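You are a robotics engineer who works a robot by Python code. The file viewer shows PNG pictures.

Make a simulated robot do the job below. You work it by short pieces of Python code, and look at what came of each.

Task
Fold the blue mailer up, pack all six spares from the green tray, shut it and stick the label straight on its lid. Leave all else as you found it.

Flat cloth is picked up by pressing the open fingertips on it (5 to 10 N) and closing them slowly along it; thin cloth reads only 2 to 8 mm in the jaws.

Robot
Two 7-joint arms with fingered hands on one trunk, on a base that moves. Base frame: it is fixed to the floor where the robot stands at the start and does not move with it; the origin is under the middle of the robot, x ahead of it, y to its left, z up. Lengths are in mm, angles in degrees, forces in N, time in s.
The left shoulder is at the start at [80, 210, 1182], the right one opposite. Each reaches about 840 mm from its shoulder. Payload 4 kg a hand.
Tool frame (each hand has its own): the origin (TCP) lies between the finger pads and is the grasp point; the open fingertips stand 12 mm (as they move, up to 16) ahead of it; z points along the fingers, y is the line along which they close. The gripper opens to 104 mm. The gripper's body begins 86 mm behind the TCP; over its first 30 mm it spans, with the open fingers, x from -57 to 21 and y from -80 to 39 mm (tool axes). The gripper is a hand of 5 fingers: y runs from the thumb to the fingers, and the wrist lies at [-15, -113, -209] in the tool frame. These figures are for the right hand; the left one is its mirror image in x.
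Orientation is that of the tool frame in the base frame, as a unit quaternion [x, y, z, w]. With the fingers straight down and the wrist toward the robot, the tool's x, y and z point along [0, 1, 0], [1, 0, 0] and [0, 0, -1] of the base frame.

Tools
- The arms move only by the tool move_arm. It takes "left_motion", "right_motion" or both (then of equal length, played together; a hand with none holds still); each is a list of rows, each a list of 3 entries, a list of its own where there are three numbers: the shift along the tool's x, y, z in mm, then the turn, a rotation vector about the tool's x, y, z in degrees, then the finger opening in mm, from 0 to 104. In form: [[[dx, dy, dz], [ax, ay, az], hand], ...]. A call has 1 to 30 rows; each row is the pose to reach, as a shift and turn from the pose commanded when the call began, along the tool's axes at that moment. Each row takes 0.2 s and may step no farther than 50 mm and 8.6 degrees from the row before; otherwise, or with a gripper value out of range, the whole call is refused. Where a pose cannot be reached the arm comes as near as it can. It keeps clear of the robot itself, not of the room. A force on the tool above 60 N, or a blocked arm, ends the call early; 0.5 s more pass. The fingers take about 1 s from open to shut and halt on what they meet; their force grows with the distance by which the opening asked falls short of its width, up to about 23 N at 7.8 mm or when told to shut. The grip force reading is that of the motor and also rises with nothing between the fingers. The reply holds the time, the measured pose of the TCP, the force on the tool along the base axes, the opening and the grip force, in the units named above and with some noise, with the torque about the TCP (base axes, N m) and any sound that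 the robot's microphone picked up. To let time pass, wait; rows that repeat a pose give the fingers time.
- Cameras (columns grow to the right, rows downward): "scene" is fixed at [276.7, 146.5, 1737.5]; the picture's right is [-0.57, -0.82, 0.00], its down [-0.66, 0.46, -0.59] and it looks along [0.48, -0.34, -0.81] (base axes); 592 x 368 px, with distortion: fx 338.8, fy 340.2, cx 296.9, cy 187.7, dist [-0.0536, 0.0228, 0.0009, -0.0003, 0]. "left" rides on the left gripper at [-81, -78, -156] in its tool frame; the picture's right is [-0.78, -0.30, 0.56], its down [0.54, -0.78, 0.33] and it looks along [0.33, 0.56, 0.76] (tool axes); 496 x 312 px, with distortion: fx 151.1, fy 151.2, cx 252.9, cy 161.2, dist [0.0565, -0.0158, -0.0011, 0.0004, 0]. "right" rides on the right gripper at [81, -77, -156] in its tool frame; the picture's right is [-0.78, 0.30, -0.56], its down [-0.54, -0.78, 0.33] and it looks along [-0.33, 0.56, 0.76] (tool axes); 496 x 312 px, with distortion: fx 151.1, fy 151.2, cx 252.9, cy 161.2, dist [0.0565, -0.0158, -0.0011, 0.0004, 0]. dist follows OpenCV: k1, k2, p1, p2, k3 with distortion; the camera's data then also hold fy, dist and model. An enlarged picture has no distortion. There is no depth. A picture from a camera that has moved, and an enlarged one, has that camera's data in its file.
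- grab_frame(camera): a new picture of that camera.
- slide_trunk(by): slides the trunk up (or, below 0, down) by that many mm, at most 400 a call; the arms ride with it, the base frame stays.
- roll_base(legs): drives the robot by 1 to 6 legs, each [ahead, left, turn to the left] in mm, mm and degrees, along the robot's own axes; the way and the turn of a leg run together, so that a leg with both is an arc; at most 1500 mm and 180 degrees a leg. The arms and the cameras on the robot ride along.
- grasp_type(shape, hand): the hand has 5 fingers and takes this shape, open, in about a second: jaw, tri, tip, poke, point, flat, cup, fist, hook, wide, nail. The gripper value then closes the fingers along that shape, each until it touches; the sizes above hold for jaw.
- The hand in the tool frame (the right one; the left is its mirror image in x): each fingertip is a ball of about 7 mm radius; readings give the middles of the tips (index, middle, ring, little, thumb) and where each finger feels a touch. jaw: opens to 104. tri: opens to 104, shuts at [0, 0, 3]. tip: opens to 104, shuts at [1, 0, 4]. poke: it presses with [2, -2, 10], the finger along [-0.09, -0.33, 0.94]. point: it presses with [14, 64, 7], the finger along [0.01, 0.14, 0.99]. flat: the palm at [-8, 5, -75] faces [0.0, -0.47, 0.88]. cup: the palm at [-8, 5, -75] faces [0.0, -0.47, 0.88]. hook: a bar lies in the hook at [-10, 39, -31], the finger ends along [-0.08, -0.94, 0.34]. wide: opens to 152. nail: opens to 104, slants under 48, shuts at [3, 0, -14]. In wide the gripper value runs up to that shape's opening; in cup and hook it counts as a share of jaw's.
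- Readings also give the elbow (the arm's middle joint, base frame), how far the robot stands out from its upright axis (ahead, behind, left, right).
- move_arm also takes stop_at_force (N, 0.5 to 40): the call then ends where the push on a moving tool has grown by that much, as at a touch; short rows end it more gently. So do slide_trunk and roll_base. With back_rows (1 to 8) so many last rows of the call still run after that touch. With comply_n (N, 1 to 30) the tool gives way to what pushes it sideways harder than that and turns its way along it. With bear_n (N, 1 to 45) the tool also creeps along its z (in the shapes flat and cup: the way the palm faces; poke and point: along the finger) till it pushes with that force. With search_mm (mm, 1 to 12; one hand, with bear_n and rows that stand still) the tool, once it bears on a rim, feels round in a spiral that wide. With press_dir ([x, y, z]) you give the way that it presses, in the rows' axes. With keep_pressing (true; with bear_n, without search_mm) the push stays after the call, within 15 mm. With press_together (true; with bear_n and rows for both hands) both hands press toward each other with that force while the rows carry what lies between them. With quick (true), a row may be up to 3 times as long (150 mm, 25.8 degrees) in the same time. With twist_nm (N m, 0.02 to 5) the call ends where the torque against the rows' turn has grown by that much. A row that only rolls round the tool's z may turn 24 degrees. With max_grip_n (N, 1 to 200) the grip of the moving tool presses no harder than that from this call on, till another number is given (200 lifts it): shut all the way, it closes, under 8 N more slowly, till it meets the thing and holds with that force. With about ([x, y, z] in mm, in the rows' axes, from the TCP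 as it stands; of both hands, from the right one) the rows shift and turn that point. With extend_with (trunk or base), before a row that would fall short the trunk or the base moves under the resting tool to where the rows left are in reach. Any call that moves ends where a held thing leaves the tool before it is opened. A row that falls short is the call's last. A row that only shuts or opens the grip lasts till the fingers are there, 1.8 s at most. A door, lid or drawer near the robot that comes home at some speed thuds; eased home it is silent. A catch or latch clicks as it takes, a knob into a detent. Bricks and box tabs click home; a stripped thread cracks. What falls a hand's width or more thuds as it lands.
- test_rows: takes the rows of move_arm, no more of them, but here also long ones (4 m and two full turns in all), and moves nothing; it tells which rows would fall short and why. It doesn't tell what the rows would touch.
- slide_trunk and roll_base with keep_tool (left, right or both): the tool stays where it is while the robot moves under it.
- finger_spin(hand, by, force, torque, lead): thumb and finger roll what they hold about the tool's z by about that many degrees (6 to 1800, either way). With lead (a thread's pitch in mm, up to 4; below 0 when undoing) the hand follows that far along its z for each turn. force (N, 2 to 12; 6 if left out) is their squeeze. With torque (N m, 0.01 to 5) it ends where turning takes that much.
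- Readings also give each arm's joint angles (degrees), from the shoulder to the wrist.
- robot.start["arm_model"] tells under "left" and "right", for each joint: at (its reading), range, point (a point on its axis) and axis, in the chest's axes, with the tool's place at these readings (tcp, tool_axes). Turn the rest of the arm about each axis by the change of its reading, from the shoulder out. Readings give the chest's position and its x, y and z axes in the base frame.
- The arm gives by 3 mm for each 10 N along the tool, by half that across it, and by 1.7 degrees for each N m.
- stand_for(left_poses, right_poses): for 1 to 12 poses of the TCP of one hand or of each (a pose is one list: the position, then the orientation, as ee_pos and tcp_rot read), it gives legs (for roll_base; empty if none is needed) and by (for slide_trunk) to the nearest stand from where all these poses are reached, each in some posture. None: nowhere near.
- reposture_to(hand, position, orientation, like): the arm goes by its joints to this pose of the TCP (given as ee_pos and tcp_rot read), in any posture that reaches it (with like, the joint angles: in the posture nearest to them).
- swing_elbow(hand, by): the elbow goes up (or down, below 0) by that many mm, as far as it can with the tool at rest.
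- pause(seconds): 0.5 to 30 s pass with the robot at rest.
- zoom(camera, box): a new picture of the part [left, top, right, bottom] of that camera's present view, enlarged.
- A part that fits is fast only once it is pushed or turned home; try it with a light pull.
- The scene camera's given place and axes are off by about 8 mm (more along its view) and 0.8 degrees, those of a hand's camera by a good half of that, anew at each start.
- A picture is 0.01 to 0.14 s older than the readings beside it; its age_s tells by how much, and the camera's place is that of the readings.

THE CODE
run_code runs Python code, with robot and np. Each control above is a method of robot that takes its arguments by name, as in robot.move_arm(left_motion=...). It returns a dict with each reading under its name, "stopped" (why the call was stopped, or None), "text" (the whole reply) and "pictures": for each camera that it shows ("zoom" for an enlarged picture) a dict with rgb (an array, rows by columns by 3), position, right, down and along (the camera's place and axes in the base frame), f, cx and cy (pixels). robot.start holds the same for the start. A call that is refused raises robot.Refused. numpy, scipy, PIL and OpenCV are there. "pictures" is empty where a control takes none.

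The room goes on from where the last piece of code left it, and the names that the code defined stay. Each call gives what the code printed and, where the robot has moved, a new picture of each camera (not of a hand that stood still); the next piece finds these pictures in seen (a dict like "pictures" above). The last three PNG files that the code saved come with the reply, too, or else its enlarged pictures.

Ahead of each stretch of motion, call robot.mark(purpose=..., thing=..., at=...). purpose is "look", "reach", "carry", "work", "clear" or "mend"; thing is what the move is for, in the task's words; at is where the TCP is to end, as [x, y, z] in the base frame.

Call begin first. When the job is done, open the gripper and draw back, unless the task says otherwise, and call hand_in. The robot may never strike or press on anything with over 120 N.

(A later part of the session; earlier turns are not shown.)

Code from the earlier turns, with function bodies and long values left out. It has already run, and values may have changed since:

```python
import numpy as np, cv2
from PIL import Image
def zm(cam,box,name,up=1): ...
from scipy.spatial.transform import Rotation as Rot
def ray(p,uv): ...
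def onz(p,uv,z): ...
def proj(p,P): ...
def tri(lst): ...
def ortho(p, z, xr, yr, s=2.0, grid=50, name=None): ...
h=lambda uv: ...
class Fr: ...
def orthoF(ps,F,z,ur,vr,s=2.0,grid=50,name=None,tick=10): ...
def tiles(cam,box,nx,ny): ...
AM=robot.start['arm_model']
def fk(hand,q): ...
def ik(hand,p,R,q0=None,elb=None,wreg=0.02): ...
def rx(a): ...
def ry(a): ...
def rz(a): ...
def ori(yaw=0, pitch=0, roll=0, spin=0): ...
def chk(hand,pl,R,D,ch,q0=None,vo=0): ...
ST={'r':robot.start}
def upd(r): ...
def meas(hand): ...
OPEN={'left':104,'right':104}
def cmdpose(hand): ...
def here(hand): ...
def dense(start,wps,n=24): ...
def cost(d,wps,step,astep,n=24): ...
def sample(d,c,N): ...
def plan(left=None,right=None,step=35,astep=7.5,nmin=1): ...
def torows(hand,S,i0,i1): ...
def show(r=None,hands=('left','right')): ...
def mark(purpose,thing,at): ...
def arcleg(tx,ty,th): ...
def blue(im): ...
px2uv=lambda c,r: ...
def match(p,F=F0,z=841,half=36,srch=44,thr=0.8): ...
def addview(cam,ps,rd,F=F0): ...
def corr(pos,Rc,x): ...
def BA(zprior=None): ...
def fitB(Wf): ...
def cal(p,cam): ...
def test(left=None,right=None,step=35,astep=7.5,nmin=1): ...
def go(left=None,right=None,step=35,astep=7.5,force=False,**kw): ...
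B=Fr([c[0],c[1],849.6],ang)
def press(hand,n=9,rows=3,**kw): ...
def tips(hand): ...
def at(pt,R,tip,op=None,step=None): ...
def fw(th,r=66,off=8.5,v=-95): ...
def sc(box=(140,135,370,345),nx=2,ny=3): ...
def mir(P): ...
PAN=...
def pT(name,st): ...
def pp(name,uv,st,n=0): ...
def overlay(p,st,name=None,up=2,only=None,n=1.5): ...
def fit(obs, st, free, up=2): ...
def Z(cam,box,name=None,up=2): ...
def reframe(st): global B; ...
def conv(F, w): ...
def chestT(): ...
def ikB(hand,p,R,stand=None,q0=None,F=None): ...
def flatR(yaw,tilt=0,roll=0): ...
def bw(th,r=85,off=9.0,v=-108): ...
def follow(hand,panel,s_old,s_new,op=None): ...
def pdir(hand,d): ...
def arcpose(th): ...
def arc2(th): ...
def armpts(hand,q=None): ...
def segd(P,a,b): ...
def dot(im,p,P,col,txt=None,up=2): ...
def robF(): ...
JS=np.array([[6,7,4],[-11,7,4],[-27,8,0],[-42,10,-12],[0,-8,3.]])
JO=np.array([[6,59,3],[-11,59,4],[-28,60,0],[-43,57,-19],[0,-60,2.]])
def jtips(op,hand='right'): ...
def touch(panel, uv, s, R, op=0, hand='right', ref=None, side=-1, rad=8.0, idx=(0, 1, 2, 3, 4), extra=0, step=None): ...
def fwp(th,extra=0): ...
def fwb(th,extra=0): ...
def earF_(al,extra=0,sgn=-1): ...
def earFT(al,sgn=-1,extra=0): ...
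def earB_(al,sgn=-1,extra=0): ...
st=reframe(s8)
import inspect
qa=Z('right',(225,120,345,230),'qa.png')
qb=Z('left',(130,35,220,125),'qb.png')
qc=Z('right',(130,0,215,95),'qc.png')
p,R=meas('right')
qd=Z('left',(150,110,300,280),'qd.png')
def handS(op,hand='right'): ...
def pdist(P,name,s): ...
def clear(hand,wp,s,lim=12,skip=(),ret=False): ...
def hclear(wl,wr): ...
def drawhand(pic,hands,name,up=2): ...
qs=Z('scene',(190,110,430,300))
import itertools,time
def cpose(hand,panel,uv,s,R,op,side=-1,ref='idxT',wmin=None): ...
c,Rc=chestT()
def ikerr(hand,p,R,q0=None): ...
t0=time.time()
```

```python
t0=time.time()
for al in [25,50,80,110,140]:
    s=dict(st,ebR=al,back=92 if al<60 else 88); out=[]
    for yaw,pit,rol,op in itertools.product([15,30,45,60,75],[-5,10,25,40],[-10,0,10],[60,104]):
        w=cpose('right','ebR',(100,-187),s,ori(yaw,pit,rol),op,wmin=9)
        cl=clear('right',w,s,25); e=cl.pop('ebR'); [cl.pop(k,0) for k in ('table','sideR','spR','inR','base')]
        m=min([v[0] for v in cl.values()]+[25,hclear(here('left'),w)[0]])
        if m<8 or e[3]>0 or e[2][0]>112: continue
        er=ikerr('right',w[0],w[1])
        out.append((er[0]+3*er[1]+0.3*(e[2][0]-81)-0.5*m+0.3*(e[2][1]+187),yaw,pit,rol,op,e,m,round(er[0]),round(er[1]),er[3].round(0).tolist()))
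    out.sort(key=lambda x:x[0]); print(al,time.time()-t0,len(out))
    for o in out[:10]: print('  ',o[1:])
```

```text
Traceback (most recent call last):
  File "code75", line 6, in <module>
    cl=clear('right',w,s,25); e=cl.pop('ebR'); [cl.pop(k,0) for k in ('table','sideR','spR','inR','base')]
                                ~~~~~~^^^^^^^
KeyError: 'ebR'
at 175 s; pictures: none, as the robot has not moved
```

```python
t0=time.time()
for al in [25,50,80,110,140]:
    s=dict(st,ebR=al,back=92 if al<60 else 88); out=[]
    for yaw,pit,rol,op in itertools.product([15,30,45,60,75],[-5,10,25,40],[-10,0,10],[60,104]):
        w=cpose('right','ebR',(100,-187),s,ori(yaw,pit,rol),op,wmin=9)
        cl=clear('right',w,s,25); e=cl.pop('ebR',None); [cl.pop(k,0) for k in ('table','sideR','spR','inR','base')]
        if e is None: continue
        m=min([v[0] for v in cl.values()]+[25,hclear(here('left'),w)[0]])
        if m<8 or e[3]>0 or e[2][0]>112: continue
        er=ikerr('right',w[0],w[1])
        out.append((er[0]+3*er[1]+0.3*(e[2][0]-81)-0.5*m+0.3*(e[2][1]+187),yaw,pit,rol,op,e,m,round(er[0]),round(er[1]),er[3].round(0).tolist()))
    out.sort(key=lambda x:x[0]); print(al,time.time()-t0,len(out))
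    for o in out[:10]: print('  ',o[1:])
```

```text
25 4.248976945877075 13
   (15, -5, 10, 60, (0.1, 'idxT', [100.0, -187.0], -1), 25, 0, 0, [52.0, 76.0, -106.0, 89.0, 67.0, -42.0, 34.0])
   (75, -5, 10, 60, (0.1, 'idxT', [100.0, -187.0], -1), 25, 0, 0, [34.0, 79.0, -105.0, 47.0, -52.0, 67.0, 110.0])
   (60, -5, 10, 60, (0.1, 'idxT', [100.0, -187.0], -1), 25, 0, 0, [41.0, 82.0, -110.0, 60.0, -54.0, 53.0, 127.0])
   (45, -5, 10, 60, (0.1, 'idxT', [100.0, -187.0], -1), 25, 0, 0, [43.0, 90.0, -122.0, 72.0, -48.0, 36.0, 143.0])
   (30, -5, 10, 60, (0.2, 'idxT', [100.0, -187.0], -1), 25, 0, 0, [35.0, 102.0, -141.0, 81.0, -26.0, 15.0, 149.0])
   (75, -5, 10, 104, (0.1, 'idxT', [101.0, -187.0], -1), 25, 0, 0, [37.0, 80.0, -105.0, 48.0, -52.0, 68.0, 108.0])
   (60, -5, 10, 104, (0.1, 'idxT', [101.0, -187.0], -1), 25, 0, 0, [45.0, 82.0, -110.0, 63.0, -54.0, 54.0, 126.0])
   (45, -5, 10, 104, (0.1, 'idxT', [101.0, -187.0], -1), 25, 0, 0, [47.0, 90.0, -122.0, 75.0, -49.0, 35.0, 142.0])
   (30, -5, 10, 104, (0.1, 'idxT', [101.0, -187.0], -1), 25, 0, 0, [38.0, 103.0, -141.0, 86.0, -24.0, 13.0, 146.0])
   (75, 10, 10, 60, (0.1, 'idxT', [110.0, -187.0], -1), 25, 0, 0, [39.0, 75.0, -104.0, 44.0, -40.0, 69.0, 95.0])
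50 7.599925994873047 14
   (15, -5, 10, 104, (0.1, 'idxT', [101.0, -187.0], -1), 25, 0, 0, [57.0, 77.0, -110.0, 99.0, 59.0, -42.0, 43.0])
   (15, -5, 10, 60, (0.1, 'idxT', [101.0, -187.0], -1), 25, 0, 0, [53.0, 76.0, -108.0, 94.0, 61.0, -42.0, 41.0])
   (75, -5, 10, 104, (0.1, 'idxT', [101.0, -187.0], -1), 25, 0, 0, [40.0, 80.0, -106.0, 57.0, -54.0, 64.0, 113.0])
   (60, -5, 10, 104, (0.1, 'idxT', [101.0, -187.0], -1), 25, 0, 0, [47.0, 83.0, -112.0, 70.0, -55.0, 50.0, 130.0])
   (45, -5, 10, 104, (0.1, 'idxT', [101.0, -187.0], -1), 25, 0, 0, [47.0, 94.0, -126.0, 82.0, -47.0, 29.0, 144.0])
   (45, -5, 10, 60, (0.1, 'idxT', [101.0, -187.0], -1), 25, 0, 0, [43.0, 93.0, -126.0, 79.0, -45.0, 29.0, 145.0])
   (30, -5, 10, 104, (0.1, 'idxT', [101.0, -187.0], -1), 25, 0, 0, [36.0, 106.0, -145.0, 92.0, -13.0, 7.0, 138.0])
   (30, -5, 10, 60, (0.1, 'idxT', [101.0, -187.0], -1), 25, 0, 0, [33.0, 105.0, -145.0, 88.0, -16.0, 9.0, 143.0])
   (60, -5, 10, 60, (0.1, 'idxT', [101.0, -187.0], -1), 24.5, 0, 0, [43.0, 83.0, -112.0, 68.0, -55.0, 49.0, 131.0])
   (15, 10, 10, 60, (0.1, 'idxT', [111.0, -187.0], -1), 25, 0, 0, [64.0, 69.0, -113.0, 102.0, 34.0, -31.0, 53.0])
80 11.00984501838684 10
   (75, -5, 10, 104, (0.1, 'idxT', [98.0, -187.0], -1), 25, 0, 0, [41.0, 81.0, -108.0, 64.0, -56.0, 60.0, 118.0])
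   (60, -5, 10, 104, (0.1, 'idxT', [98.0, -187.0], -1), 25, 0, 0, [46.0, 86.0, -115.0, 76.0, -55.0, 44.0, 135.0])
   (45, -5, 10, 104, (0.1, 'idxT', [98.0, -187.0], -1), 25, 0, 0, [42.0, 98.0, -132.0, 87.0, -41.0, 22.0, 145.0])
   (30, -5, 10, 104, (0.1, 'idxT', [98.0, -187.0], -1), 25, 0, 0, [33.0, 108.0, -146.0, 96.0, -19.0, 2.0, 148.0])
   (60, 10, 10, 60, (0.1, 'idxT', [108.0, -187.0], -1), 25, 0, 0, [52.0, 77.0, -112.0, 75.0, -45.0, 40.0, 117.0])
   (45, 10, 10, 60, (0.1, 'idxT', [108.0, -187.0], -1), 25, 0, 0, [51.0, 88.0, -126.0, 88.0, -31.0, 15.0, 121.0])
   (75, 10, 10, 60, (0.1, 'idxT', [108.0, -187.0], -1), 23.6, 0, 0, [44.0, 75.0, -106.0, 61.0, -44.0, 59.0, 103.0])
   (75, 10, 0, 60, (0.1, 'idxT', [107.0, -187.0], -1), 22.4, 0, 0, [50.0, 76.0, -107.0, 73.0, -50.0, 46.0, 103.0])
   (15, -5, 10, 104, (0.1, 'idxT', [98.0, -187.0], -1), 16.4, 0, 0, [55.0, 76.0, -110.0, 103.0, 52.0, -45.0, 52.0])
   (30, 10, 10, 60, (0.1, 'idxT', [108.0, -187.0], -1), 22.4, 0, 0, [60.0, 75.0, -116.0, 98.0, 61.0, -20.0, 24.0])
110 13.004466533660889 1
   (45, -5, 10, 104, (0.1, 'idxT', [98.0, -187.0], -1), 18.5, 0, 0, [35.0, 102.0, -137.0, 89.0, -33.0, 16.0, 145.0])
140 14.677015781402588 2
   (15, 10, 0, 60, (0.1, 'idxT', [107.0, -187.0], -1), 25, 0, 0, [44.0, 58.0, -105.0, 103.0, 15.0, -58.0, 64.0])
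   (15, 10, 10, 60, (0.1, 'idxT', [108.0, -187.0], -1), 21.4, 0, 0, [50.0, 61.0, -107.0, 102.0, 22.0, -44.0, 64.0])
at 175 s; pictures: none, as the robot has not moved
```

```python
def pathS(hand,wps,n=None,step=8,astep=3):
    S,N=plan(**{hand:wps},step=step,astep=astep); return S[hand],N
S_,N_=pathS('right',[(np.array([150,-232,25.]),None,None)]); print(type(S_),[np.array(x).shape if not isinstance(x,Rot) else len(x) for x in S_])
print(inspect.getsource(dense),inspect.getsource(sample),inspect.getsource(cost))
```

```text
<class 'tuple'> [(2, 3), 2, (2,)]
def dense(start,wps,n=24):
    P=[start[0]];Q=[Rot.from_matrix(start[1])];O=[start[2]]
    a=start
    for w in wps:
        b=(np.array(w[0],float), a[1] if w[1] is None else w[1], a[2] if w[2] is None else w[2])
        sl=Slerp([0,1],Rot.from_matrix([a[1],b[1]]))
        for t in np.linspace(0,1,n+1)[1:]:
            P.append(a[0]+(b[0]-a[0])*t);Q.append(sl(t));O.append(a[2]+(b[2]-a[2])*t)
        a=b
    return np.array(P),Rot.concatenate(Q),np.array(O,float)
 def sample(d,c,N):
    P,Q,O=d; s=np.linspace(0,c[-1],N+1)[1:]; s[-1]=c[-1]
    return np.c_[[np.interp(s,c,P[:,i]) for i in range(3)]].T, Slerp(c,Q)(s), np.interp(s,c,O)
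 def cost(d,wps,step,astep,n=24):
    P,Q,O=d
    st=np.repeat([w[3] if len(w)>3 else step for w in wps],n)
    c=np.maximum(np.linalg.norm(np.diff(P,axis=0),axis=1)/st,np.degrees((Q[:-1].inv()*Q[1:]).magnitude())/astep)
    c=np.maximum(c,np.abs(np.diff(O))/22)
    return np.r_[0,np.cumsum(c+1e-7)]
at 175 s; pictures: none, as the robot has not moved
```

```python
def sim(hand,wps,s,push=None,every=3,lim=10,skip=(),other=True,step=8,astep=3,dirn=1):
    (P,Q,O),N=pathS(hand,wps,step=step,astep=astep); s=dict(s); oh='left' if hand=='right' else 'right'
    for i in range(N):
        w=(P[i],Q[i].as_matrix(),O[i])
        if push:
            S,r,_=handS(O[i],hand); X=S@w[1].T+w[0]; k=0
            while min((pdist(X,pn,s)[0]-r).min() for pn in push[1:] or push)<-0.3 and k<60: s[push[0]]=s.get(push[0],0)+dirn*0.7; k+=1
        if i%every==0 or i==N-1:
            cl=clear(hand,w,s,lim,skip); hc=hclear(here(oh),w) if other else (99,)
            print(i,P[i].round(0).astype(int).tolist(),round(O[i]),(round(s[push[0]]) if push and push[0] in s else ''),{k:v[:3] for k,v in cl.items()},hc if hc[0]<25 else '')
    return s
def ebR(al,extra=0):
    A=[-51,-25,0,25,50,80,110,142]
    f=lambda v:np.interp(al,A,v)
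    s=dict(st,ebR=al,back=f([86,90,92,91,89,87,86,84]))
    R=ori(f([75,70,66,62,60,58,52,42]),f([-15,-14,-10,-3,8,24,36,42]),f([0,3,8,10,10,10,10,10])); op=f([60,60,55,45,30,12,6,6])
    p,R,op=cpose('right','ebR',(100,-186),s,R,op,wmin=f([8,8,8,8,8,8,8,8]))
    return (p+pT('ebR',s)[0][:,2]*(-extra),R,op)
pre=ebR(-51,20); print(pre[0])
wp=[(np.array([178,-232,26.]),ori(70,8,0),25),(pre[0]+[10,-8,0],ori(74,-12,0),56),pre]+[ebR(a) for a in [-51,-38,-25,-12,0,12,25,38,50,65,80,95,110,126,142]]
s2=sim('right',wp,st,push=('ebR',),skip=('spR','inR'))
print(test(right=wp)[1])
```

```text
[ 144.84888026 -176.10295748   27.85511059]
0 [158, -226, 25] 9 -51 {'table': (9.0, 'thbT')} 
3 [168, -229, 25] 16 -51 {'table': (10.0, 'thbT')} 
6 [177, -232, 26] 24 -51 {} 
9 [169, -213, 27] 37 -51 {} 
12 [159, -192, 28] 51 -51 {} 
15 [144, -177, 28] 60 -51 {'flR': (1.0, 'cam0', [286.0, -183.0]), 'table': (7.2, 'midT')} 
18 [128, -196, 29] 60 -46 {'ebR': (-0.3, 'idxT', [100.0, -185.0]), 'table': (8.0, 'midT')} 
21 [110, -211, 29] 60 -24 {'ebR': (0.3, 'idx0', [150.0, -177.0]), 'table': (8.0, 'midT')} 
24 [88, -218, 27] 56 -4 {'ebR': (-0.2, 'idxT', [99.0, -185.0]), 'table': (8.0, 'midT')} 
27 [64, -216, 24] 48 18 {'ebR': (0.3, 'idxT', [98.0, -186.0]), 'sideR': (5.8, 'midT', [83.0, -193.0]), 'table': (8.0, 'midT')} 
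30 [45, -205, 20] 38 38 {'ebR': (0.2, 'idx1', [111.0, -184.0]), 'sideR': (5.0, 'midT', [67.0, -187.0]), 'table': (8.0, 'midT')} 
33 [32, -187, 22] 27 57 {'ebR': (-0.3, 'idx1', [115.0, -185.0]), 'sideR': (4.9, 'thbT', [21.0, -204.0]), 'table': (7.8, 'thbT')} 
36 [25, -168, 24] 17 73 {'ebR': (0.1, 'idx1', [116.0, -186.0]), 'sideR': (4.8, 'thbT', [17.0, -180.0]), 'table': (7.8, 'thbT')} 
39 [21, -146, 24] 10 91 {'ebR': (0.0, 'idxT', [102.0, -186.0]), 'sideR': (5.0, 'thbT', [15.0, -154.0]), 'table': (8.0, 'thbT')} 
42 [22, -123, 25] 6 111 {'base': (5.0, 'thbT', [17.0, -128.0]), 'efR': (6.6, 'thb2', [-88.0, -202.0]), 'ebR': (0.4, 'idxT', [103.0, -186.0]), 'sideR': (5.0, 'thbT', [17.0, -128.0]), 'table': (8.0, 'thbT')} 
45 [30, -102, 25] 6 134 {'base': (5.1, 'thbT', [25.0, -106.0]), 'efR': (-2.3, 'thb0', [-103.0, -202.0]), 'ebR': (0.0, 'midT', [104.0, -169.0]), 'table': (8.1, 'thbT')} 
46 [34, -96, 26] 6 143 {'base': (5.3, 'thbT', [29.0, -100.0]), 'back': (8.5, 'litT', [116.0, -124.0]), 'efR': (-1.3, 'thb0', [-116.0, -202.0]), 'ebR': (-0.1, 'rngT', [107.0, -153.0]), 'table': (8.3, 'thbT')} 
17 rows: every row is in reach
at 177 s; pictures: scene
```

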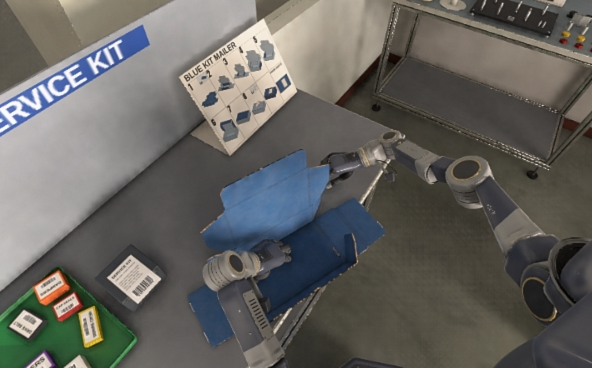

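```python
t0=time.time()
for al in [80,110,140]:
    s=dict(st,ebR=al,back=87); out=[]
    for yaw,pit,rol,op in itertools.product([0,15,30,45,60],[5,15,25,35],[0,10,20],[6]):
        w=cpose('right','ebR',(100,-187),s,ori(yaw,pit,rol),op,wmin=8)
        cl=clear('right',w,s,25); e=cl.pop('ebR',None); [cl.pop(k,0) for k in ('table','sideR','spR','inR','base')]
        if e is None: continue
        m=min([v[0] for v in cl.values()]+[25,hclear(here('left'),w)[0]])
        if m<8 or e[3]>0: continue
        er=ikerr('right',w[0],w[1])
        out.append((er[0]+3*er[1]+0.5*(e[2][0]-81)-0.3*m+0.5*(e[2][1]+187),yaw,pit,rol,op,e,m,round(er[0]),round(er[1]),er[3].round(0).tolist()))
    out.sort(key=lambda x:x[0]); print(al,time.time()-t0,len(out))
    for o in out[:14]: print('  ',o[1:])
s=dict(st,ebR=-51)
for yaw,pit,rol in itertools.product([60,75,85],[-15,-8,0],[-8,0,8]):
    w=cpose('right','ebR',(100,-187),s,ori(yaw,pit,rol),60,wmin=8); e=clear('right',w,s,25).get('ebR'); w2=(w[0]-18*pT('ebR',s)[0][:,2],w[1],w[2]); cl=clear('right',w2,s,30); er=ikerr('right',w2[0],w2[1])
    print(yaw,pit,rol,e,cl.get('flR'),round(er[0]),round(er[3][3]))
```

```text
80 5.020405292510986 31
   (45, 15, 20, 6, (0.1, 'idxT', [99.0, -187.0], -1), 23.6, 0, 0, [52.0, 75.0, -115.0, 75.0, -32.0, 31.0, 117.0])
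   (60, 25, 10, 6, (0.1, 'idxT', [101.0, -187.0], -1), 25, 0, 0, [54.0, 67.0, -107.0, 70.0, -33.0, 42.0, 96.0])
   (60, 25, 20, 6, (0.1, 'idxT', [102.0, -187.0], -1), 25, 0, 0, [48.0, 66.0, -105.0, 59.0, -29.0, 55.0, 97.0])
   (45, 25, 20, 6, (0.1, 'idxT', [102.0, -187.0], -1), 24.0, 0, 0, [58.0, 66.0, -111.0, 74.0, -28.0, 34.0, 102.0])
   (60, 35, 0, 6, (0.1, 'idxT', [104.0, -187.0], -1), 25, 0, 0, [63.0, 59.0, -108.0, 76.0, -28.0, 34.0, 77.0])
   (45, 25, 10, 6, (0.1, 'idxT', [101.0, -187.0], -1), 19.3, 0, 0, [60.0, 70.0, -116.0, 84.0, -25.0, 19.0, 97.0])
   (60, 35, 20, 6, (0.1, 'idxT', [105.0, -187.0], -1), 25, 0, 0, [50.0, 61.0, -102.0, 54.0, -22.0, 61.0, 86.0])
   (60, 35, 10, 6, (0.1, 'idxT', [105.0, -187.0], -1), 25, 0, 0, [57.0, 60.0, -105.0, 66.0, -26.0, 47.0, 82.0])
   (45, 35, 20, 6, (0.1, 'idxT', [105.0, -187.0], -1), 25, 0, 0, [62.0, 58.0, -107.0, 71.0, -23.0, 40.0, 88.0])
   (30, 5, 20, 6, (0.1, 'idxT', [99.0, -187.0], -1), 14.1, 0, 0, [43.0, 92.0, -133.0, 85.0, -9.0, 10.0, 125.0])
   (30, 15, 20, 6, (0.1, 'idxT', [99.0, -187.0], -1), 12.9, 0, 0, [53.0, 81.0, -126.0, 87.0, -4.0, 8.0, 104.0])
   (45, 35, 10, 6, (0.1, 'idxT', [105.0, -187.0], -1), 20.1, 0, 0, [66.0, 59.0, -111.0, 81.0, -22.0, 26.0, 82.0])
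   (30, 25, 20, 6, (0.1, 'idxT', [102.0, -187.0], -1), 12.6, 0, 0, [62.0, 69.0, -119.0, 87.0, -8.0, 11.0, 91.0])
   (30, 35, 20, 6, (0.1, 'idxT', [105.0, -187.0], -1), 13.6, 0, 0, [70.0, 57.0, -114.0, 84.0, -12.0, 18.0, 79.0])
110 9.264634132385254 25
   (0, 5, 20, 6, (0.1, 'idxT', [99.0, -187.0], -1), 12.6, 0, 0, [53.0, 59.0, -106.0, 101.0, 25.0, -45.0, 75.0])
   (45, 25, 20, 6, (0.1, 'idxT', [102.0, -187.0], -1), 9.3, 0, 0, [54.0, 67.0, -112.0, 77.0, -25.0, 28.0, 103.0])
   (60, 35, 10, 6, (0.1, 'idxT', [105.0, -187.0], -1), 14.2, 0, 0, [55.0, 60.0, -106.0, 69.0, -26.0, 42.0, 83.0])
   (0, 5, 10, 6, (0.1, 'idx1', [109.0, -182.0], -1), 22.0, 0, 0, [47.0, 60.0, -104.0, 101.0, 21.0, -58.0, 76.0])
   (0, 15, 10, 6, (0.1, 'idx1', [112.0, -185.0], -1), 10.7, 0, 0, [55.0, 44.0, -103.0, 104.0, 0.0, -56.0, 69.0])
   (15, 5, 20, 6, (0.1, 'idx1', [113.0, -182.0], -1), 11.1, 0, 0, [52.0, 70.0, -110.0, 95.0, 49.0, -29.0, 54.0])
   (60, 25, 10, 6, (0.1, 'mid1', [114.0, -168.0], -1), 14.9, 0, 0, [52.0, 67.0, -109.0, 73.0, -33.0, 36.0, 97.0])
   (60, 25, 20, 6, (0.1, 'mid1', [112.0, -167.0], -1), 11.2, 0, 0, [47.0, 66.0, -105.0, 62.0, -29.0, 50.0, 99.0])
   (0, 5, 0, 6, (0.1, 'idx0', [132.0, -178.0], -1), 24.8, 0, 0, [40.0, 62.0, -104.0, 100.0, 19.0, -69.0, 76.0])
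   (60, 35, 20, 6, (0.1, 'mid1', [116.0, -167.0], -1), 11.5, 0, 0, [48.0, 60.0, -103.0, 58.0, -22.0, 56.0, 87.0])
   (0, 15, 0, 6, (0.1, 'idx0', [137.0, -185.0], -1), 15.3, 0, 0, [48.0, 42.0, -100.0, 103.0, -5.0, -68.0, 67.0])
   (15, 5, 0, 6, (0.1, 'idx0', [132.0, -180.0], -1), 14.2, 0, 0, [46.0, 66.0, -107.0, 100.0, 26.0, -53.0, 61.0])
   (15, 15, 0, 6, (0.1, 'idx0', [137.0, -186.0], -1), 9.7, 0, 0, [54.0, 52.0, -106.0, 104.0, 7.0, -51.0, 59.0])
   (45, 5, 10, 6, (0.1, 'idx0', [133.0, -180.0], -1), 11.3, 0, 0, [37.0, 93.0, -132.0, 84.0, -24.0, 12.0, 129.0])
140 13.634397983551025 27
   (0, 25, 0, 6, (0.1, 'idx1', [115.0, -188.0], -1), 21.7, 0, 0, [45.0, 24.0, -92.0, 99.0, -27.0, -60.0, 62.0])
   (0, 15, 10, 6, (0.1, 'idx1', [113.0, -185.0], -1), 17.6, 0, 0, [46.0, 45.0, -99.0, 100.0, 0.0, -58.0, 73.0])
   (15, 25, 0, 6, (0.1, 'idx1', [115.0, -188.0], -1), 9.3, 0, 0, [55.0, 37.0, -103.0, 100.0, -12.0, -45.0, 56.0])
   (15, 15, 20, 6, (0.1, 'idx1', [113.0, -183.0], -1), 11.7, 0, 0, [53.0, 60.0, -108.0, 94.0, 26.0, -26.0, 62.0])
   (15, 5, 0, 6, (0.0, 'idx0', [133.0, -185.0], -1), 25, 0, 0, [39.0, 66.0, -105.0, 97.0, 26.0, -55.0, 64.0])
   (15, 15, 0, 6, (0.1, 'idx0', [137.0, -188.0], -1), 25, 0, 0, [46.0, 53.0, -103.0, 100.0, 7.0, -53.0, 62.0])
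   (0, 15, 0, 6, (0.1, 'idx0', [137.0, -187.0], -1), 25, 0, 0, [38.0, 45.0, -97.0, 99.0, -4.0, -70.0, 72.0])
   (0, 5, 0, 6, (0.0, 'idx0', [133.0, -182.0], -1), 25, 0, 0, [32.0, 63.0, -102.0, 96.0, 20.0, -70.0, 80.0])
   (30, 25, 20, 6, (0.1, 'mid1', [113.0, -167.0], -1), 11.2, 0, 0, [53.0, 67.0, -117.0, 87.0, 10.0, 2.0, 76.0])
   (45, 25, 0, 6, (0.1, 'mid1', [116.0, -171.0], -1), 8.9, 0, 0, [51.0, 69.0, -117.0, 91.0, 14.0, -6.0, 54.0])
   (0, 5, 10, 6, (0.1, 'idx0', [134.0, -177.0], -1), 25, 0, 0, [40.0, 61.0, -102.0, 97.0, 21.0, -59.0, 79.0])
   (15, 5, 10, 6, (0.1, 'idx0', [134.0, -179.0], -1), 20.6, 0, 0, [43.0, 67.0, -106.0, 95.0, 34.0, -43.0, 63.0])
   (15, 15, 10, 6, (0.1, 'idx0', [138.0, -182.0], -1), 16.5, 0, 0, [50.0, 56.0, -105.0, 98.0, 15.0, -40.0, 63.0])
   (45, 5, 0, 6, (0.0, 'mid0', [133.0, -174.0], -1), 12.1, 0, 0, [43.0, 75.0, -110.0, 90.0, 64.0, -29.0, 15.0])
60 -15 -8 (-9.0, 'thb2', [142.0, -195.0], 1) (-14.0, 'cam0', [282.0, -125.0], 1) 0 28
60 -15 0 (-8.6, 'thb2', [138.0, -201.0], 1) (-20.7, 'cam0', [288.0, -127.0], 1) 0 8
60 -15 8 (-8.5, 'thb2', [139.0, -202.0], 1) (-22.4, 'camT', [299.0, -131.0], -1) 7 3
60 -8 -8 (-5.2, 'thbT', [109.0, -202.0], 1) (-10.6, 'cuf0', [287.0, -180.0], -1) 0 36
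60 -8 0 (-5.6, 'thb2', [140.0, -200.0], 1) (-19.2, 'cam0', [279.0, -153.0], 1) 0 21
60 -8 8 (-5.2, 'thb2', [136.0, -202.0], 1) (-25.0, 'cam0', [288.0, -155.0], -1) 3 3
60 0 -8 (-4.5, 'thbT', [99.0, -202.0], 1) (-13.5, 'cuf0', [276.0, -183.0], -1) 0 41
60 0 0 (-4.5, 'thbT', [98.0, -202.0], 1) (-14.0, 'cam0', [266.0, -181.0], -1) 0 28
60 0 8 (-4.4, 'thbT', [100.0, -202.0], 1) (-19.3, 'cam0', [272.0, -183.0], -1) 0 5
75 -15 -8 (0.2, 'idx0', [151.0, -170.0], -1) (-2.2, 'cuf0', [286.0, -183.0], -1) 0 38
75 -15 0 (0.0, 'idxT', [100.0, -187.0], -1) (1.4, 'cam0', [286.0, -183.0], 1) 0 23
75 -15 8 (0.1, 'idxT', [102.0, -187.0], -1) (-0.5, 'cam0', [286.0, -183.0], 1) 3 3
75 -8 -8 (0.1, 'idx0', [151.0, -173.0], -1) (8.6, 'cuf0', [263.0, -183.0], -1) 0 39
75 -8 0 (0.1, 'idx0', [150.0, -179.0], -1) (19.4, 'cam0', [281.0, -183.0], 1) 0 24
75 -8 8 (0.1, 'idxT', [102.0, -187.0], -1) (18.2, 'cam0', [286.0, -183.0], 1) 2 3
75 0 -8 (0.2, 'idx0', [151.0, -177.0], -1) (19.8, 'cuf0', [250.0, -183.0], -1) 0 37
75 0 0 (0.1, 'idx0', [148.0, -181.0], -1) None 0 22
75 0 8 (0.1, 'idx0', [146.0, -187.0], -1) None 3 3
85 -15 -8 (0.1, 'idx0', [151.0, -170.0], -1) (8.1, 'cam0', [285.0, -183.0], 1) 0 30
85 -15 0 (0.2, 'idxT', [100.0, -187.0], -1) (6.9, 'cam0', [286.0, -183.0], 1) 0 8
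85 -15 8 (0.0, 'idxT', [102.0, -187.0], -1) (3.9, 'camT', [286.0, -183.0], 1) 9 3
85 -8 -8 (0.1, 'idx0', [151.0, -174.0], -1) (21.2, 'cuf0', [264.0, -183.0], -1) 0 27
85 -8 0 (0.1, 'idx0', [150.0, -179.0], -1) (25.1, 'cam0', [281.0, -183.0], 1) 0 3
85 -8 8 (0.0, 'idxT', [102.0, -187.0], -1) (24.1, 'camT', [286.0, -183.0], 1) 9 3
85 0 -8 (0.1, 'idx0', [150.0, -177.0], -1) None 0 22
85 0 0 (0.2, 'idx0', [148.0, -182.0], -1) None 3 3
85 0 8 (0.1, 'idx0', [146.0, -187.0], -1) None 11 3
at 177 s; pictures: none, as the robot has not moved
```

```python
def ebR(al,extra=0):
    A=[-51,-25,0,25,50,80,110,136]
    f=lambda v:np.interp(al,A,v)
    s=dict(st,ebR=al,back=f([86,90,92,91,89,87,86,84]))
    R=ori(f([76,72,68,64,62,60,58,54]),f([-9,-11,-9,-2,9,25,33,33]),f([4,6,9,10,10,10,8,2])); op=f([60,60,55,45,30,10,6,6])
    p,R,op=cpose('right','ebR',(100,-186),s,R,op,wmin=9)
    return (p+pT('ebR',s)[0][:,2]*(-extra),R,op)
pre=ebR(-51,15); print(pre[0])
wpA=[(np.array([172,-230,27.]),ori(72,10,0),28),(pre[0]+[9,-12,0],ori(75,-6,2),54),pre]
wpB=[ebR(a) for a in [-51,-38,-25,-12,0,12,25,38,50,65,80,95,110,123,136]]
s2=sim('right',wpA+wpB,st,push=('ebR',),skip=('spR','inR','sideR','base'),lim=14,every=2)
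print(test(right=wpA+wpB)[1])
```

```text
[ 142.22466781 -181.30745092   26.12322863]
0 [157, -226, 25] 9 -51 {'table': (9.0, 'thbT')} 
2 [162, -227, 26] 16 -51 {'table': (9.6, 'thbT')} 
4 [167, -229, 26] 22 -51 {'table': (10.9, 'thbT')} 
6 [171, -229, 27] 29 -51 {'table': (12.8, 'thbT')} 
8 [164, -216, 27] 38 -51 {'ebR': (12.8, 'idx1', [139.0, -202.0])} 
10 [157, -203, 26] 47 -51 {'ebR': (4.7, 'idx1', [139.0, -202.0]), 'table': (13.8, 'midT')} 
12 [149, -190, 26] 56 -51 {'ebR': (10.6, 'idxT', [104.0, -197.0]), 'table': (10.2, 'midT')} 
14 [139, -185, 26] 60 -51 {'ebR': (8.6, 'idx0', [150.0, -179.0]), 'table': (8.6, 'midT')} 
16 [129, -197, 27] 60 -46 {'ebR': (0.1, 'idxT', [102.0, -185.0]), 'table': (9.0, 'midT')} 
18 [117, -208, 28] 60 -32 {'ebR': (-0.0, 'idxT', [101.0, -185.0]), 'table': (9.0, 'midT')} 
20 [104, -215, 28] 59 -18 {'ebR': (-0.2, 'idxT', [101.0, -185.0]), 'table': (9.0, 'midT')} 
22 [89, -219, 28] 56 -3 {'ebR': (0.2, 'idxT', [100.0, -185.0]), 'table': (9.0, 'midT')} 
24 [73, -219, 26] 51 11 {'ebR': (0.3, 'idxT', [99.0, -186.0]), 'table': (9.0, 'midT')} 
26 [58, -214, 23] 46 24 {'ebR': (-0.2, 'idx1', [114.0, -183.0]), 'table': (9.0, 'midT')} 
28 [46, -206, 21] 38 38 {'ebR': (-0.2, 'idx1', [113.0, -184.0]), 'table': (9.6, 'midT')} 
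30 [36, -194, 23] 30 51 {'ebR': (0.3, 'idx1', [115.0, -185.0]), 'table': (9.0, 'thbT')} 
32 [30, -182, 24] 23 62 {'ebR': (0.1, 'idx1', [117.0, -186.0]), 'table': (8.8, 'thbT')} 
34 [26, -169, 25] 16 72 {'ebR': (0.3, 'idx1', [117.0, -187.0]), 'table': (8.8, 'thbT')} 
36 [23, -155, 25] 10 83 {'ebR': (0.3, 'idxT', [102.0, -186.0]), 'table': (9.0, 'thbT')} 
38 [21, -139, 25] 8 97 {'ebR': (-0.2, 'idxT', [103.0, -186.0]), 'table': (9.0, 'thbT')} 
40 [23, -124, 25] 6 111 {'efR': (12.2, 'thb2', [-88.0, -202.0]), 'ebR': (0.0, 'idxT', [103.0, -186.0]), 'table': (9.0, 'thbT')} 
42 [27, -109, 25] 6 127 {'back': (10.6, 'litT', [119.0, -125.0]), 'efR': (6.9, 'thb0', [-109.0, -202.0]), 'ebR': (-0.1, 'mid1', [118.0, -169.0]), 'table': (9.2, 'thbT')} 
43 [30, -102, 26] 6 136 {'back': (8.5, 'litT', [120.0, -124.0]), 'efR': (6.8, 'thb0', [-109.0, -202.0]), 'ebR': (-0.2, 'rngT', [109.0, -153.0]), 'table': (9.3, 'thbT')} 
15 rows: every row is in reach
at 179 s; pictures: scene
```

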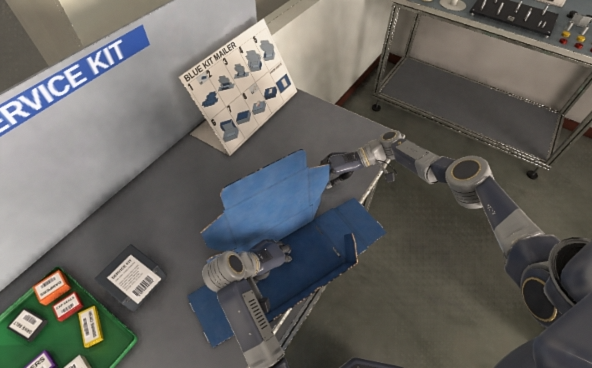

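```python
def ebR(al,extra=0):
    A=[-51,-25,0,25,50,80,110,138]
    f=lambda v:np.interp(al,A,v)
    s=dict(st,ebR=al,back=f([86,90,92,91,89,87,86,84]))
    R=ori(f([76,72,68,64,62,60,56,46]),f([-9,-11,-9,-2,9,25,30,25]),f([4,6,9,10,10,10,8,-1])); op=f([60,60,55,45,30,10,6,6])
    p,R,op=cpose('right','ebR',(100,-186),s,R,op,wmin=9)
    return (p+pT('ebR',s)[0][:,2]*(-extra),R,op)
wpA=[(np.array([174,-228,27.]),ori(70,12,0),28),(pre[0]+[24,-12,0],ori(72,-2,-2),52),pre]
wpB=[ebR(a) for a in [-51,-38,-25,-12,0,12,25,38,50,65,80,95,110,124,138]]
s2=sim('right',wpA+wpB,st,push=('ebR',),skip=('spR','inR','sideR','base'),lim=14,every=3)
ok,t=test(right=wpA+wpB); print(t)
if ok:
    mark('mend','blue mailer: back right ear',pre[0])
    go(right=wpA,step=25)
```

```text
0 [158, -226, 25] 10 -51 {'table': (9.0, 'thbT')} 
3 [168, -227, 26] 21 -51 {'table': (10.1, 'thbT')} 
6 [172, -221, 27] 33 -51 {'table': (12.5, 'thbT')} 
9 [168, -199, 26] 48 -51 {} 
12 [150, -185, 26] 57 -51 {'table': (10.4, 'midT')} 
15 [133, -193, 27] 60 -51 {'ebR': (0.0, 'idxT', [102.0, -186.0]), 'table': (9.0, 'midT')} 
18 [116, -209, 28] 60 -29 {'ebR': (0.2, 'idxT', [101.0, -185.0]), 'table': (9.0, 'midT')} 
21 [94, -218, 28] 57 -8 {'ebR': (0.2, 'idxT', [100.0, -185.0]), 'table': (9.0, 'midT')} 
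24 [70, -218, 25] 50 13 {'ebR': (-0.1, 'idxT', [99.0, -186.0]), 'table': (9.0, 'midT')} 
27 [50, -208, 22] 41 34 {'ebR': (0.2, 'idx1', [113.0, -184.0]), 'table': (9.5, 'midT')} 
30 [35, -191, 23] 29 53 {'ebR': (-0.2, 'idx1', [116.0, -186.0]), 'table': (8.9, 'thbT')} 
33 [27, -172, 25] 18 69 {'ebR': (0.1, 'idx1', [117.0, -187.0]), 'table': (8.9, 'thbT')} 
36 [22, -151, 25] 9 87 {'ebR': (-0.1, 'idxT', [102.0, -186.0]), 'table': (9.0, 'thbT')} 
39 [22, -127, 25] 6 108 {'efR': (12.3, 'thb2', [-88.0, -202.0]), 'ebR': (-0.1, 'idxT', [102.0, -186.0]), 'table': (9.0, 'thbT')} 
42 [25, -112, 25] 6 123 {'efR': (5.7, 'thb0', [-115.0, -202.0]), 'ebR': (-0.0, 'mid1', [116.0, -169.0]), 'table': (9.1, 'thbT')} 
45 [30, -100, 24] 6 139 {'back': (11.6, 'litT', [120.0, -125.0]), 'efR': (10.6, 'pa1T', [-139.0, -202.0]), 'ebR': (-0.1, 'mid1', [117.0, -170.0]), 'table': (9.3, 'thbT')} 
16 rows: every row is in reach
t=183.2 stopped=None
 left: p=[14.4, 61.4, 11.8] F=[-4.4, 4.2, 24.5] gap=92.3 grip=0.1 q=[5, 29, -8, 79, 41, -91, -78] elb=[-291.0, 199.0, 110.0]
 right: p=[143.8, -182.3, 25.5] F=[0.4, 0.4, 0.2] gap=60.5 grip=0.0 q=[10, 82, -125, 16, -28, 69, 100] elb=[-127.0, -304.0, 349.0]
  | left_still pressing with: 24
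  | left_touch: [-, [6.0, 62.1, 11.1], -, -, [0.0, -63.9, 7.0]]
  | right joints allow a turn about the tool's z of: [40.0, 0.0]
at 183 s; pictures: scene, right
```

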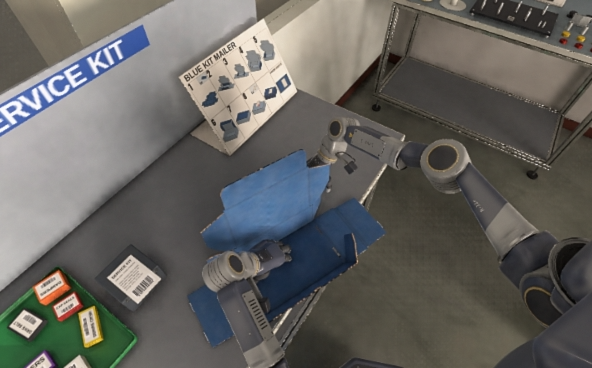

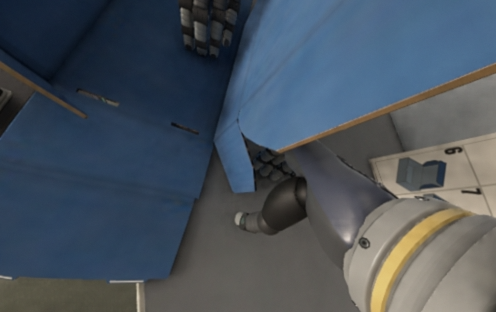

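```python
for b in (85,92,100):
    print(b,[clear('right',w,dict(st,back=b),40).get('flR',('ok',))[0] for w in wpB[:8]])
mark('work','blue mailer: back right ear',wpB[8][0])
r=go(right=wpB[:9],step=13,astep=5)
pr=cal(robot.grab_frame(camera='right')['pictures']['right'],'right'); overlay(pr,dict(st,ebR=50,back=89),'r.png')
pl=cal(robot.grab_frame(camera='left')['pictures']['left'],'left'); overlay(pl,dict(st,ebR=50,back=89),'l.png')
```

```text
85 [26.5, 23.8, 20.5, 18.9, 19.1, 23.3, 27.6, 29.9]
92 [25.5, 34.2, 32.8, 28.2, 24.5, 23.2, 24.4, 26.4]
100 [20.1, 26.0, 31.3, 'ok', 34.6, 28.6, 23.5, 21.9]
t=186.3 stopped=None
 left: p=[14.3, 61.1, 11.6] F=[-3.8, 4.4, 25.3] gap=92.7 grip=0.1 q=[5, 28, -8, 78, 41, -91, -79] elb=[-293.0, 197.0, 113.0]
 right: p=[34.0, -192.5, 21.7] F=[1.0, 0.1, 1.4] gap=27.0 grip=0.1 q=[46, 81, -118, 67, -31, 43, 106] elb=[-224.0, -460.0, 351.0]
  | left_still pressing with: 24
  | left_touch: [[-6.6, 57.6, 9.6], [7.0, 62.2, 11.1], -, -, [-0.3, -64.8, 6.2]]
  | right_touch: [[14.3, 33.5, -9.7], -, -, -, -]
  | right joints allow a turn about the tool's z of: [40.0, -80.0]
at 187 s; pictures: scene, right, r.png, l.png
```

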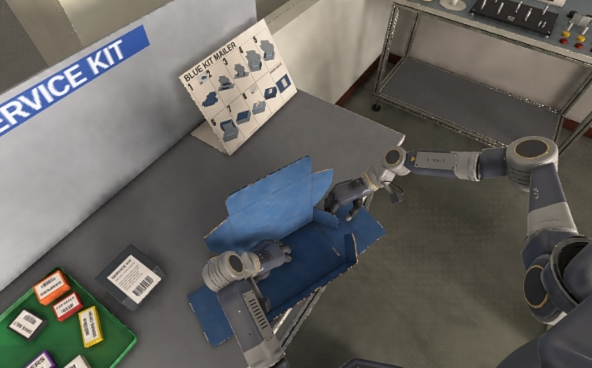

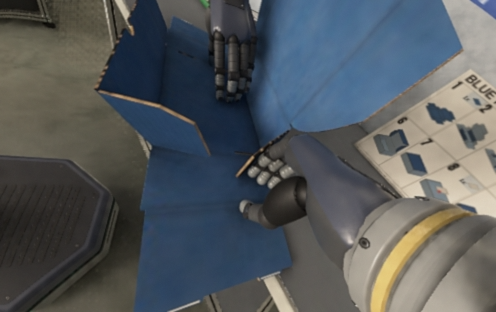

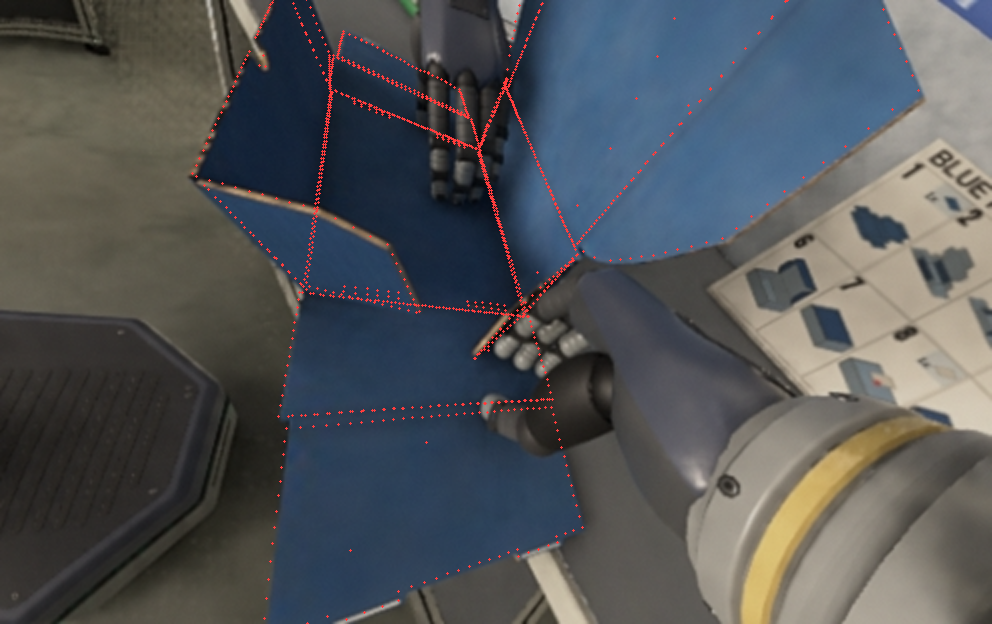

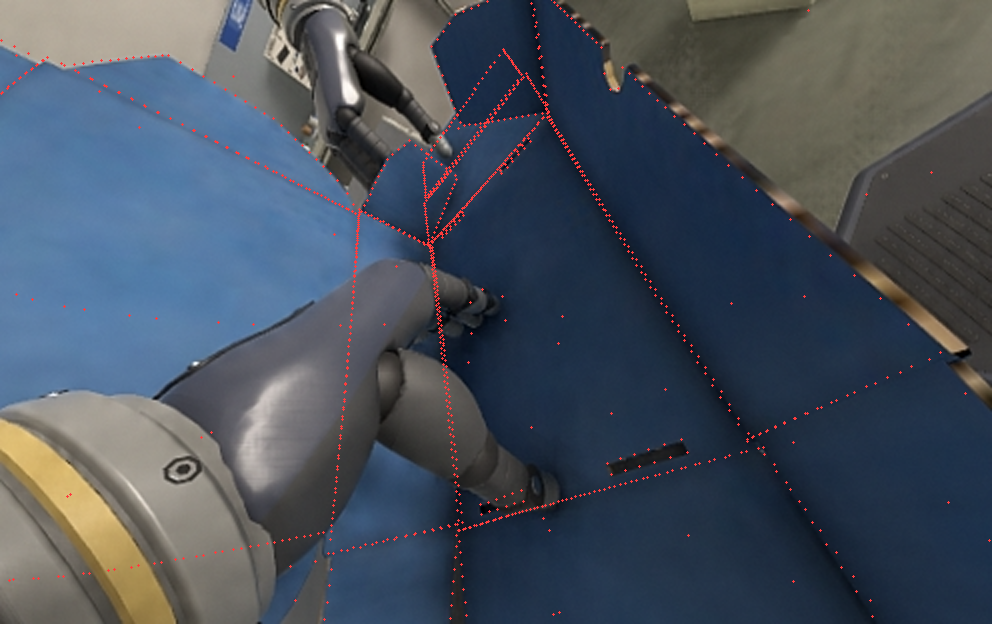

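```python
mark('work','blue mailer: back right ear',wpB[-1][0])
r=go(right=wpB[9:],step=13,astep=5)
pr=cal(robot.grab_frame(camera='right')['pictures']['right'],'right'); overlay(pr,dict(st,ebR=138,back=85),'r.png')
pl=cal(robot.grab_frame(camera='left')['pictures']['left'],'left'); overlay(pl,dict(st,ebR=138,back=85),'l.png')
```

```text
t=190.0 stopped=None
 left: p=[14.5, 61.3, 11.8] F=[-3.2, 5.9, 24.5] gap=94.2 grip=0.1 q=[5, 28, -8, 78, 41, -91, -79] elb=[-297.0, 196.0, 115.0]
 right: p=[30.1, -101.3, 23.1] F=[-0.1, -0.5, -1.4] gap=6.3 grip=0.0 q=[50, 73, -121, 91, -28, -6, 99] elb=[-248.0, -470.0, 307.0]
  | left_still pressing with: 24
  | left_touch: [[-6.5, 57.7, 8.8], [6.9, 62.0, 11.5], -, -, [-0.7, -65.0, 7.5]]
  | right_touch: [-, [-12.2, 33.2, -1.7], -, -, -]
  | right joints allow a turn about the tool's z of: [180.0, -290.0]
at 191 s; pictures: scene, right, r.png, l.png
```

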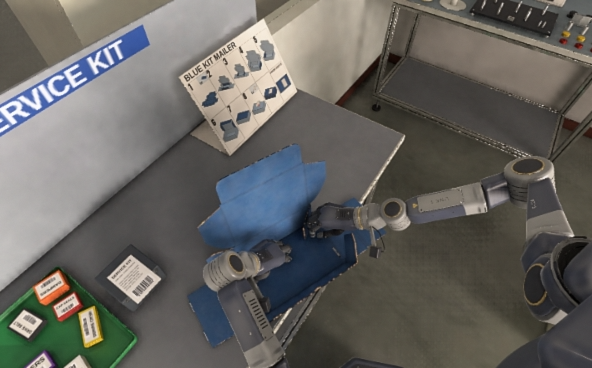

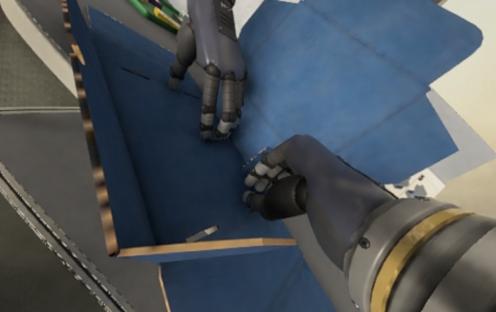

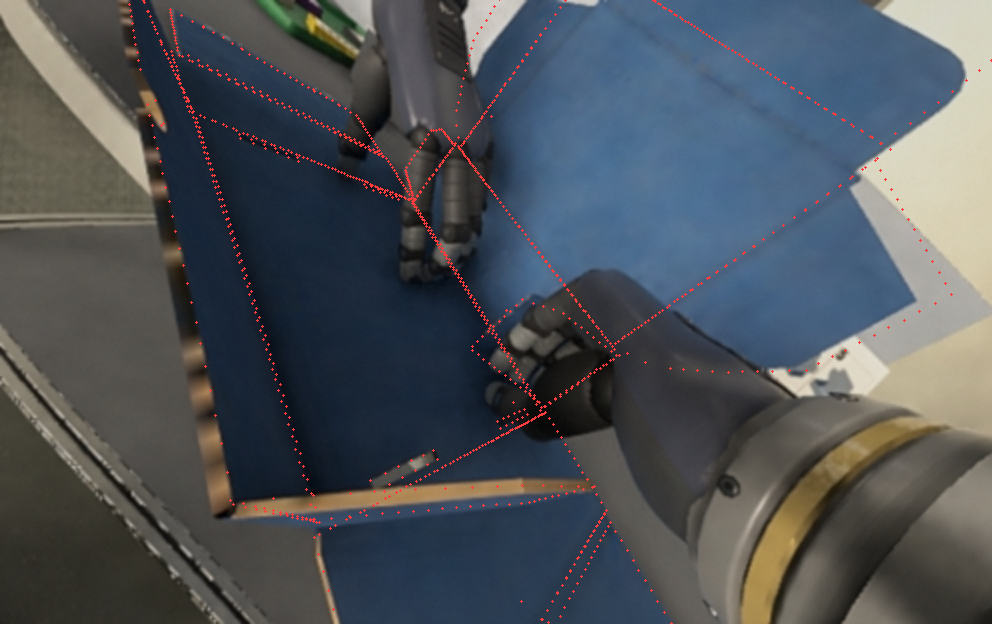

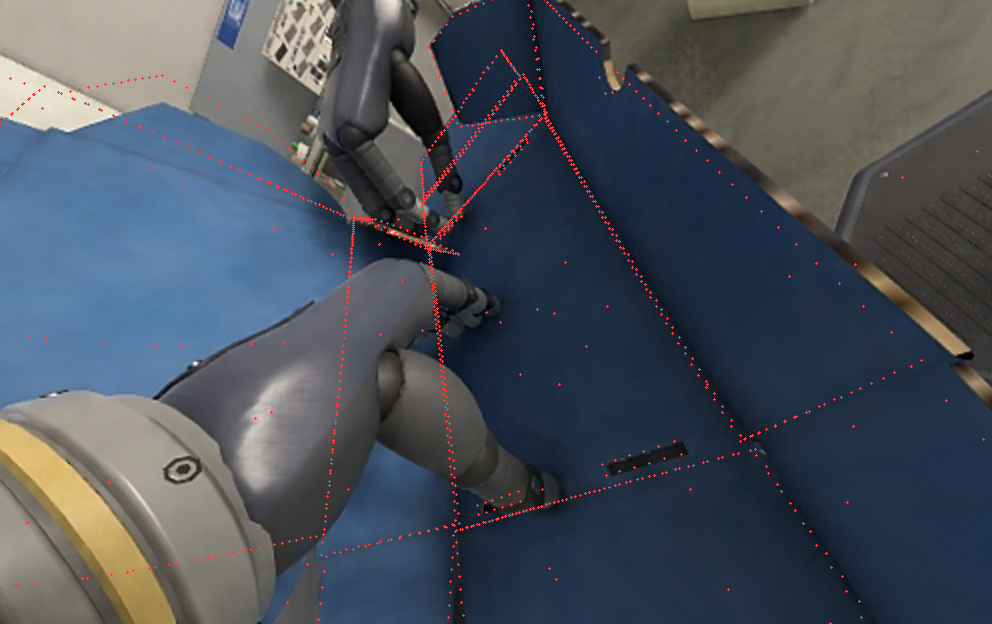

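```python
wpC=[ebR(a) for a in [124,110,95,80,66]]+[ebR(56,4)]
mark('clear','blue mailer: back right ear',wpC[-1][0])
r=go(right=wpC,step=9,astep=4)
pr=cal(robot.grab_frame(camera='right')['pictures']['right'],'right'); overlay(pr,dict(st,ebR=75,back=83),'r.png')
pl=cal(robot.grab_frame(camera='left')['pictures']['left'],'left'); overlay(pl,dict(st,ebR=75,back=83),'l.png')
```

```text
t=194.1 stopped=None
 left: p=[14.7, 61.1, 11.8] F=[-4.4, 4.7, 23.4] gap=94.6 grip=0.1 q=[5, 29, -8, 78, 41, -91, -78] elb=[-292.0, 196.0, 110.0]
 right: p=[35.8, -190.3, 24.7] F=[0.4, 0.0, -0.7] gap=26.4 grip=0.0 q=[48, 80, -115, 67, -31, 44, 104] elb=[-232.0, -468.0, 337.0]
  | left_still pressing with: 24
  | left_touch: [[-7.0, 57.4, 8.9], [6.9, 62.3, 11.3], -, -, [0.3, -64.7, 6.3]]
  | right joints allow a turn about the tool's z of: [50.0, -90.0]
at 195 s; pictures: scene, right, r.png, l.png
```

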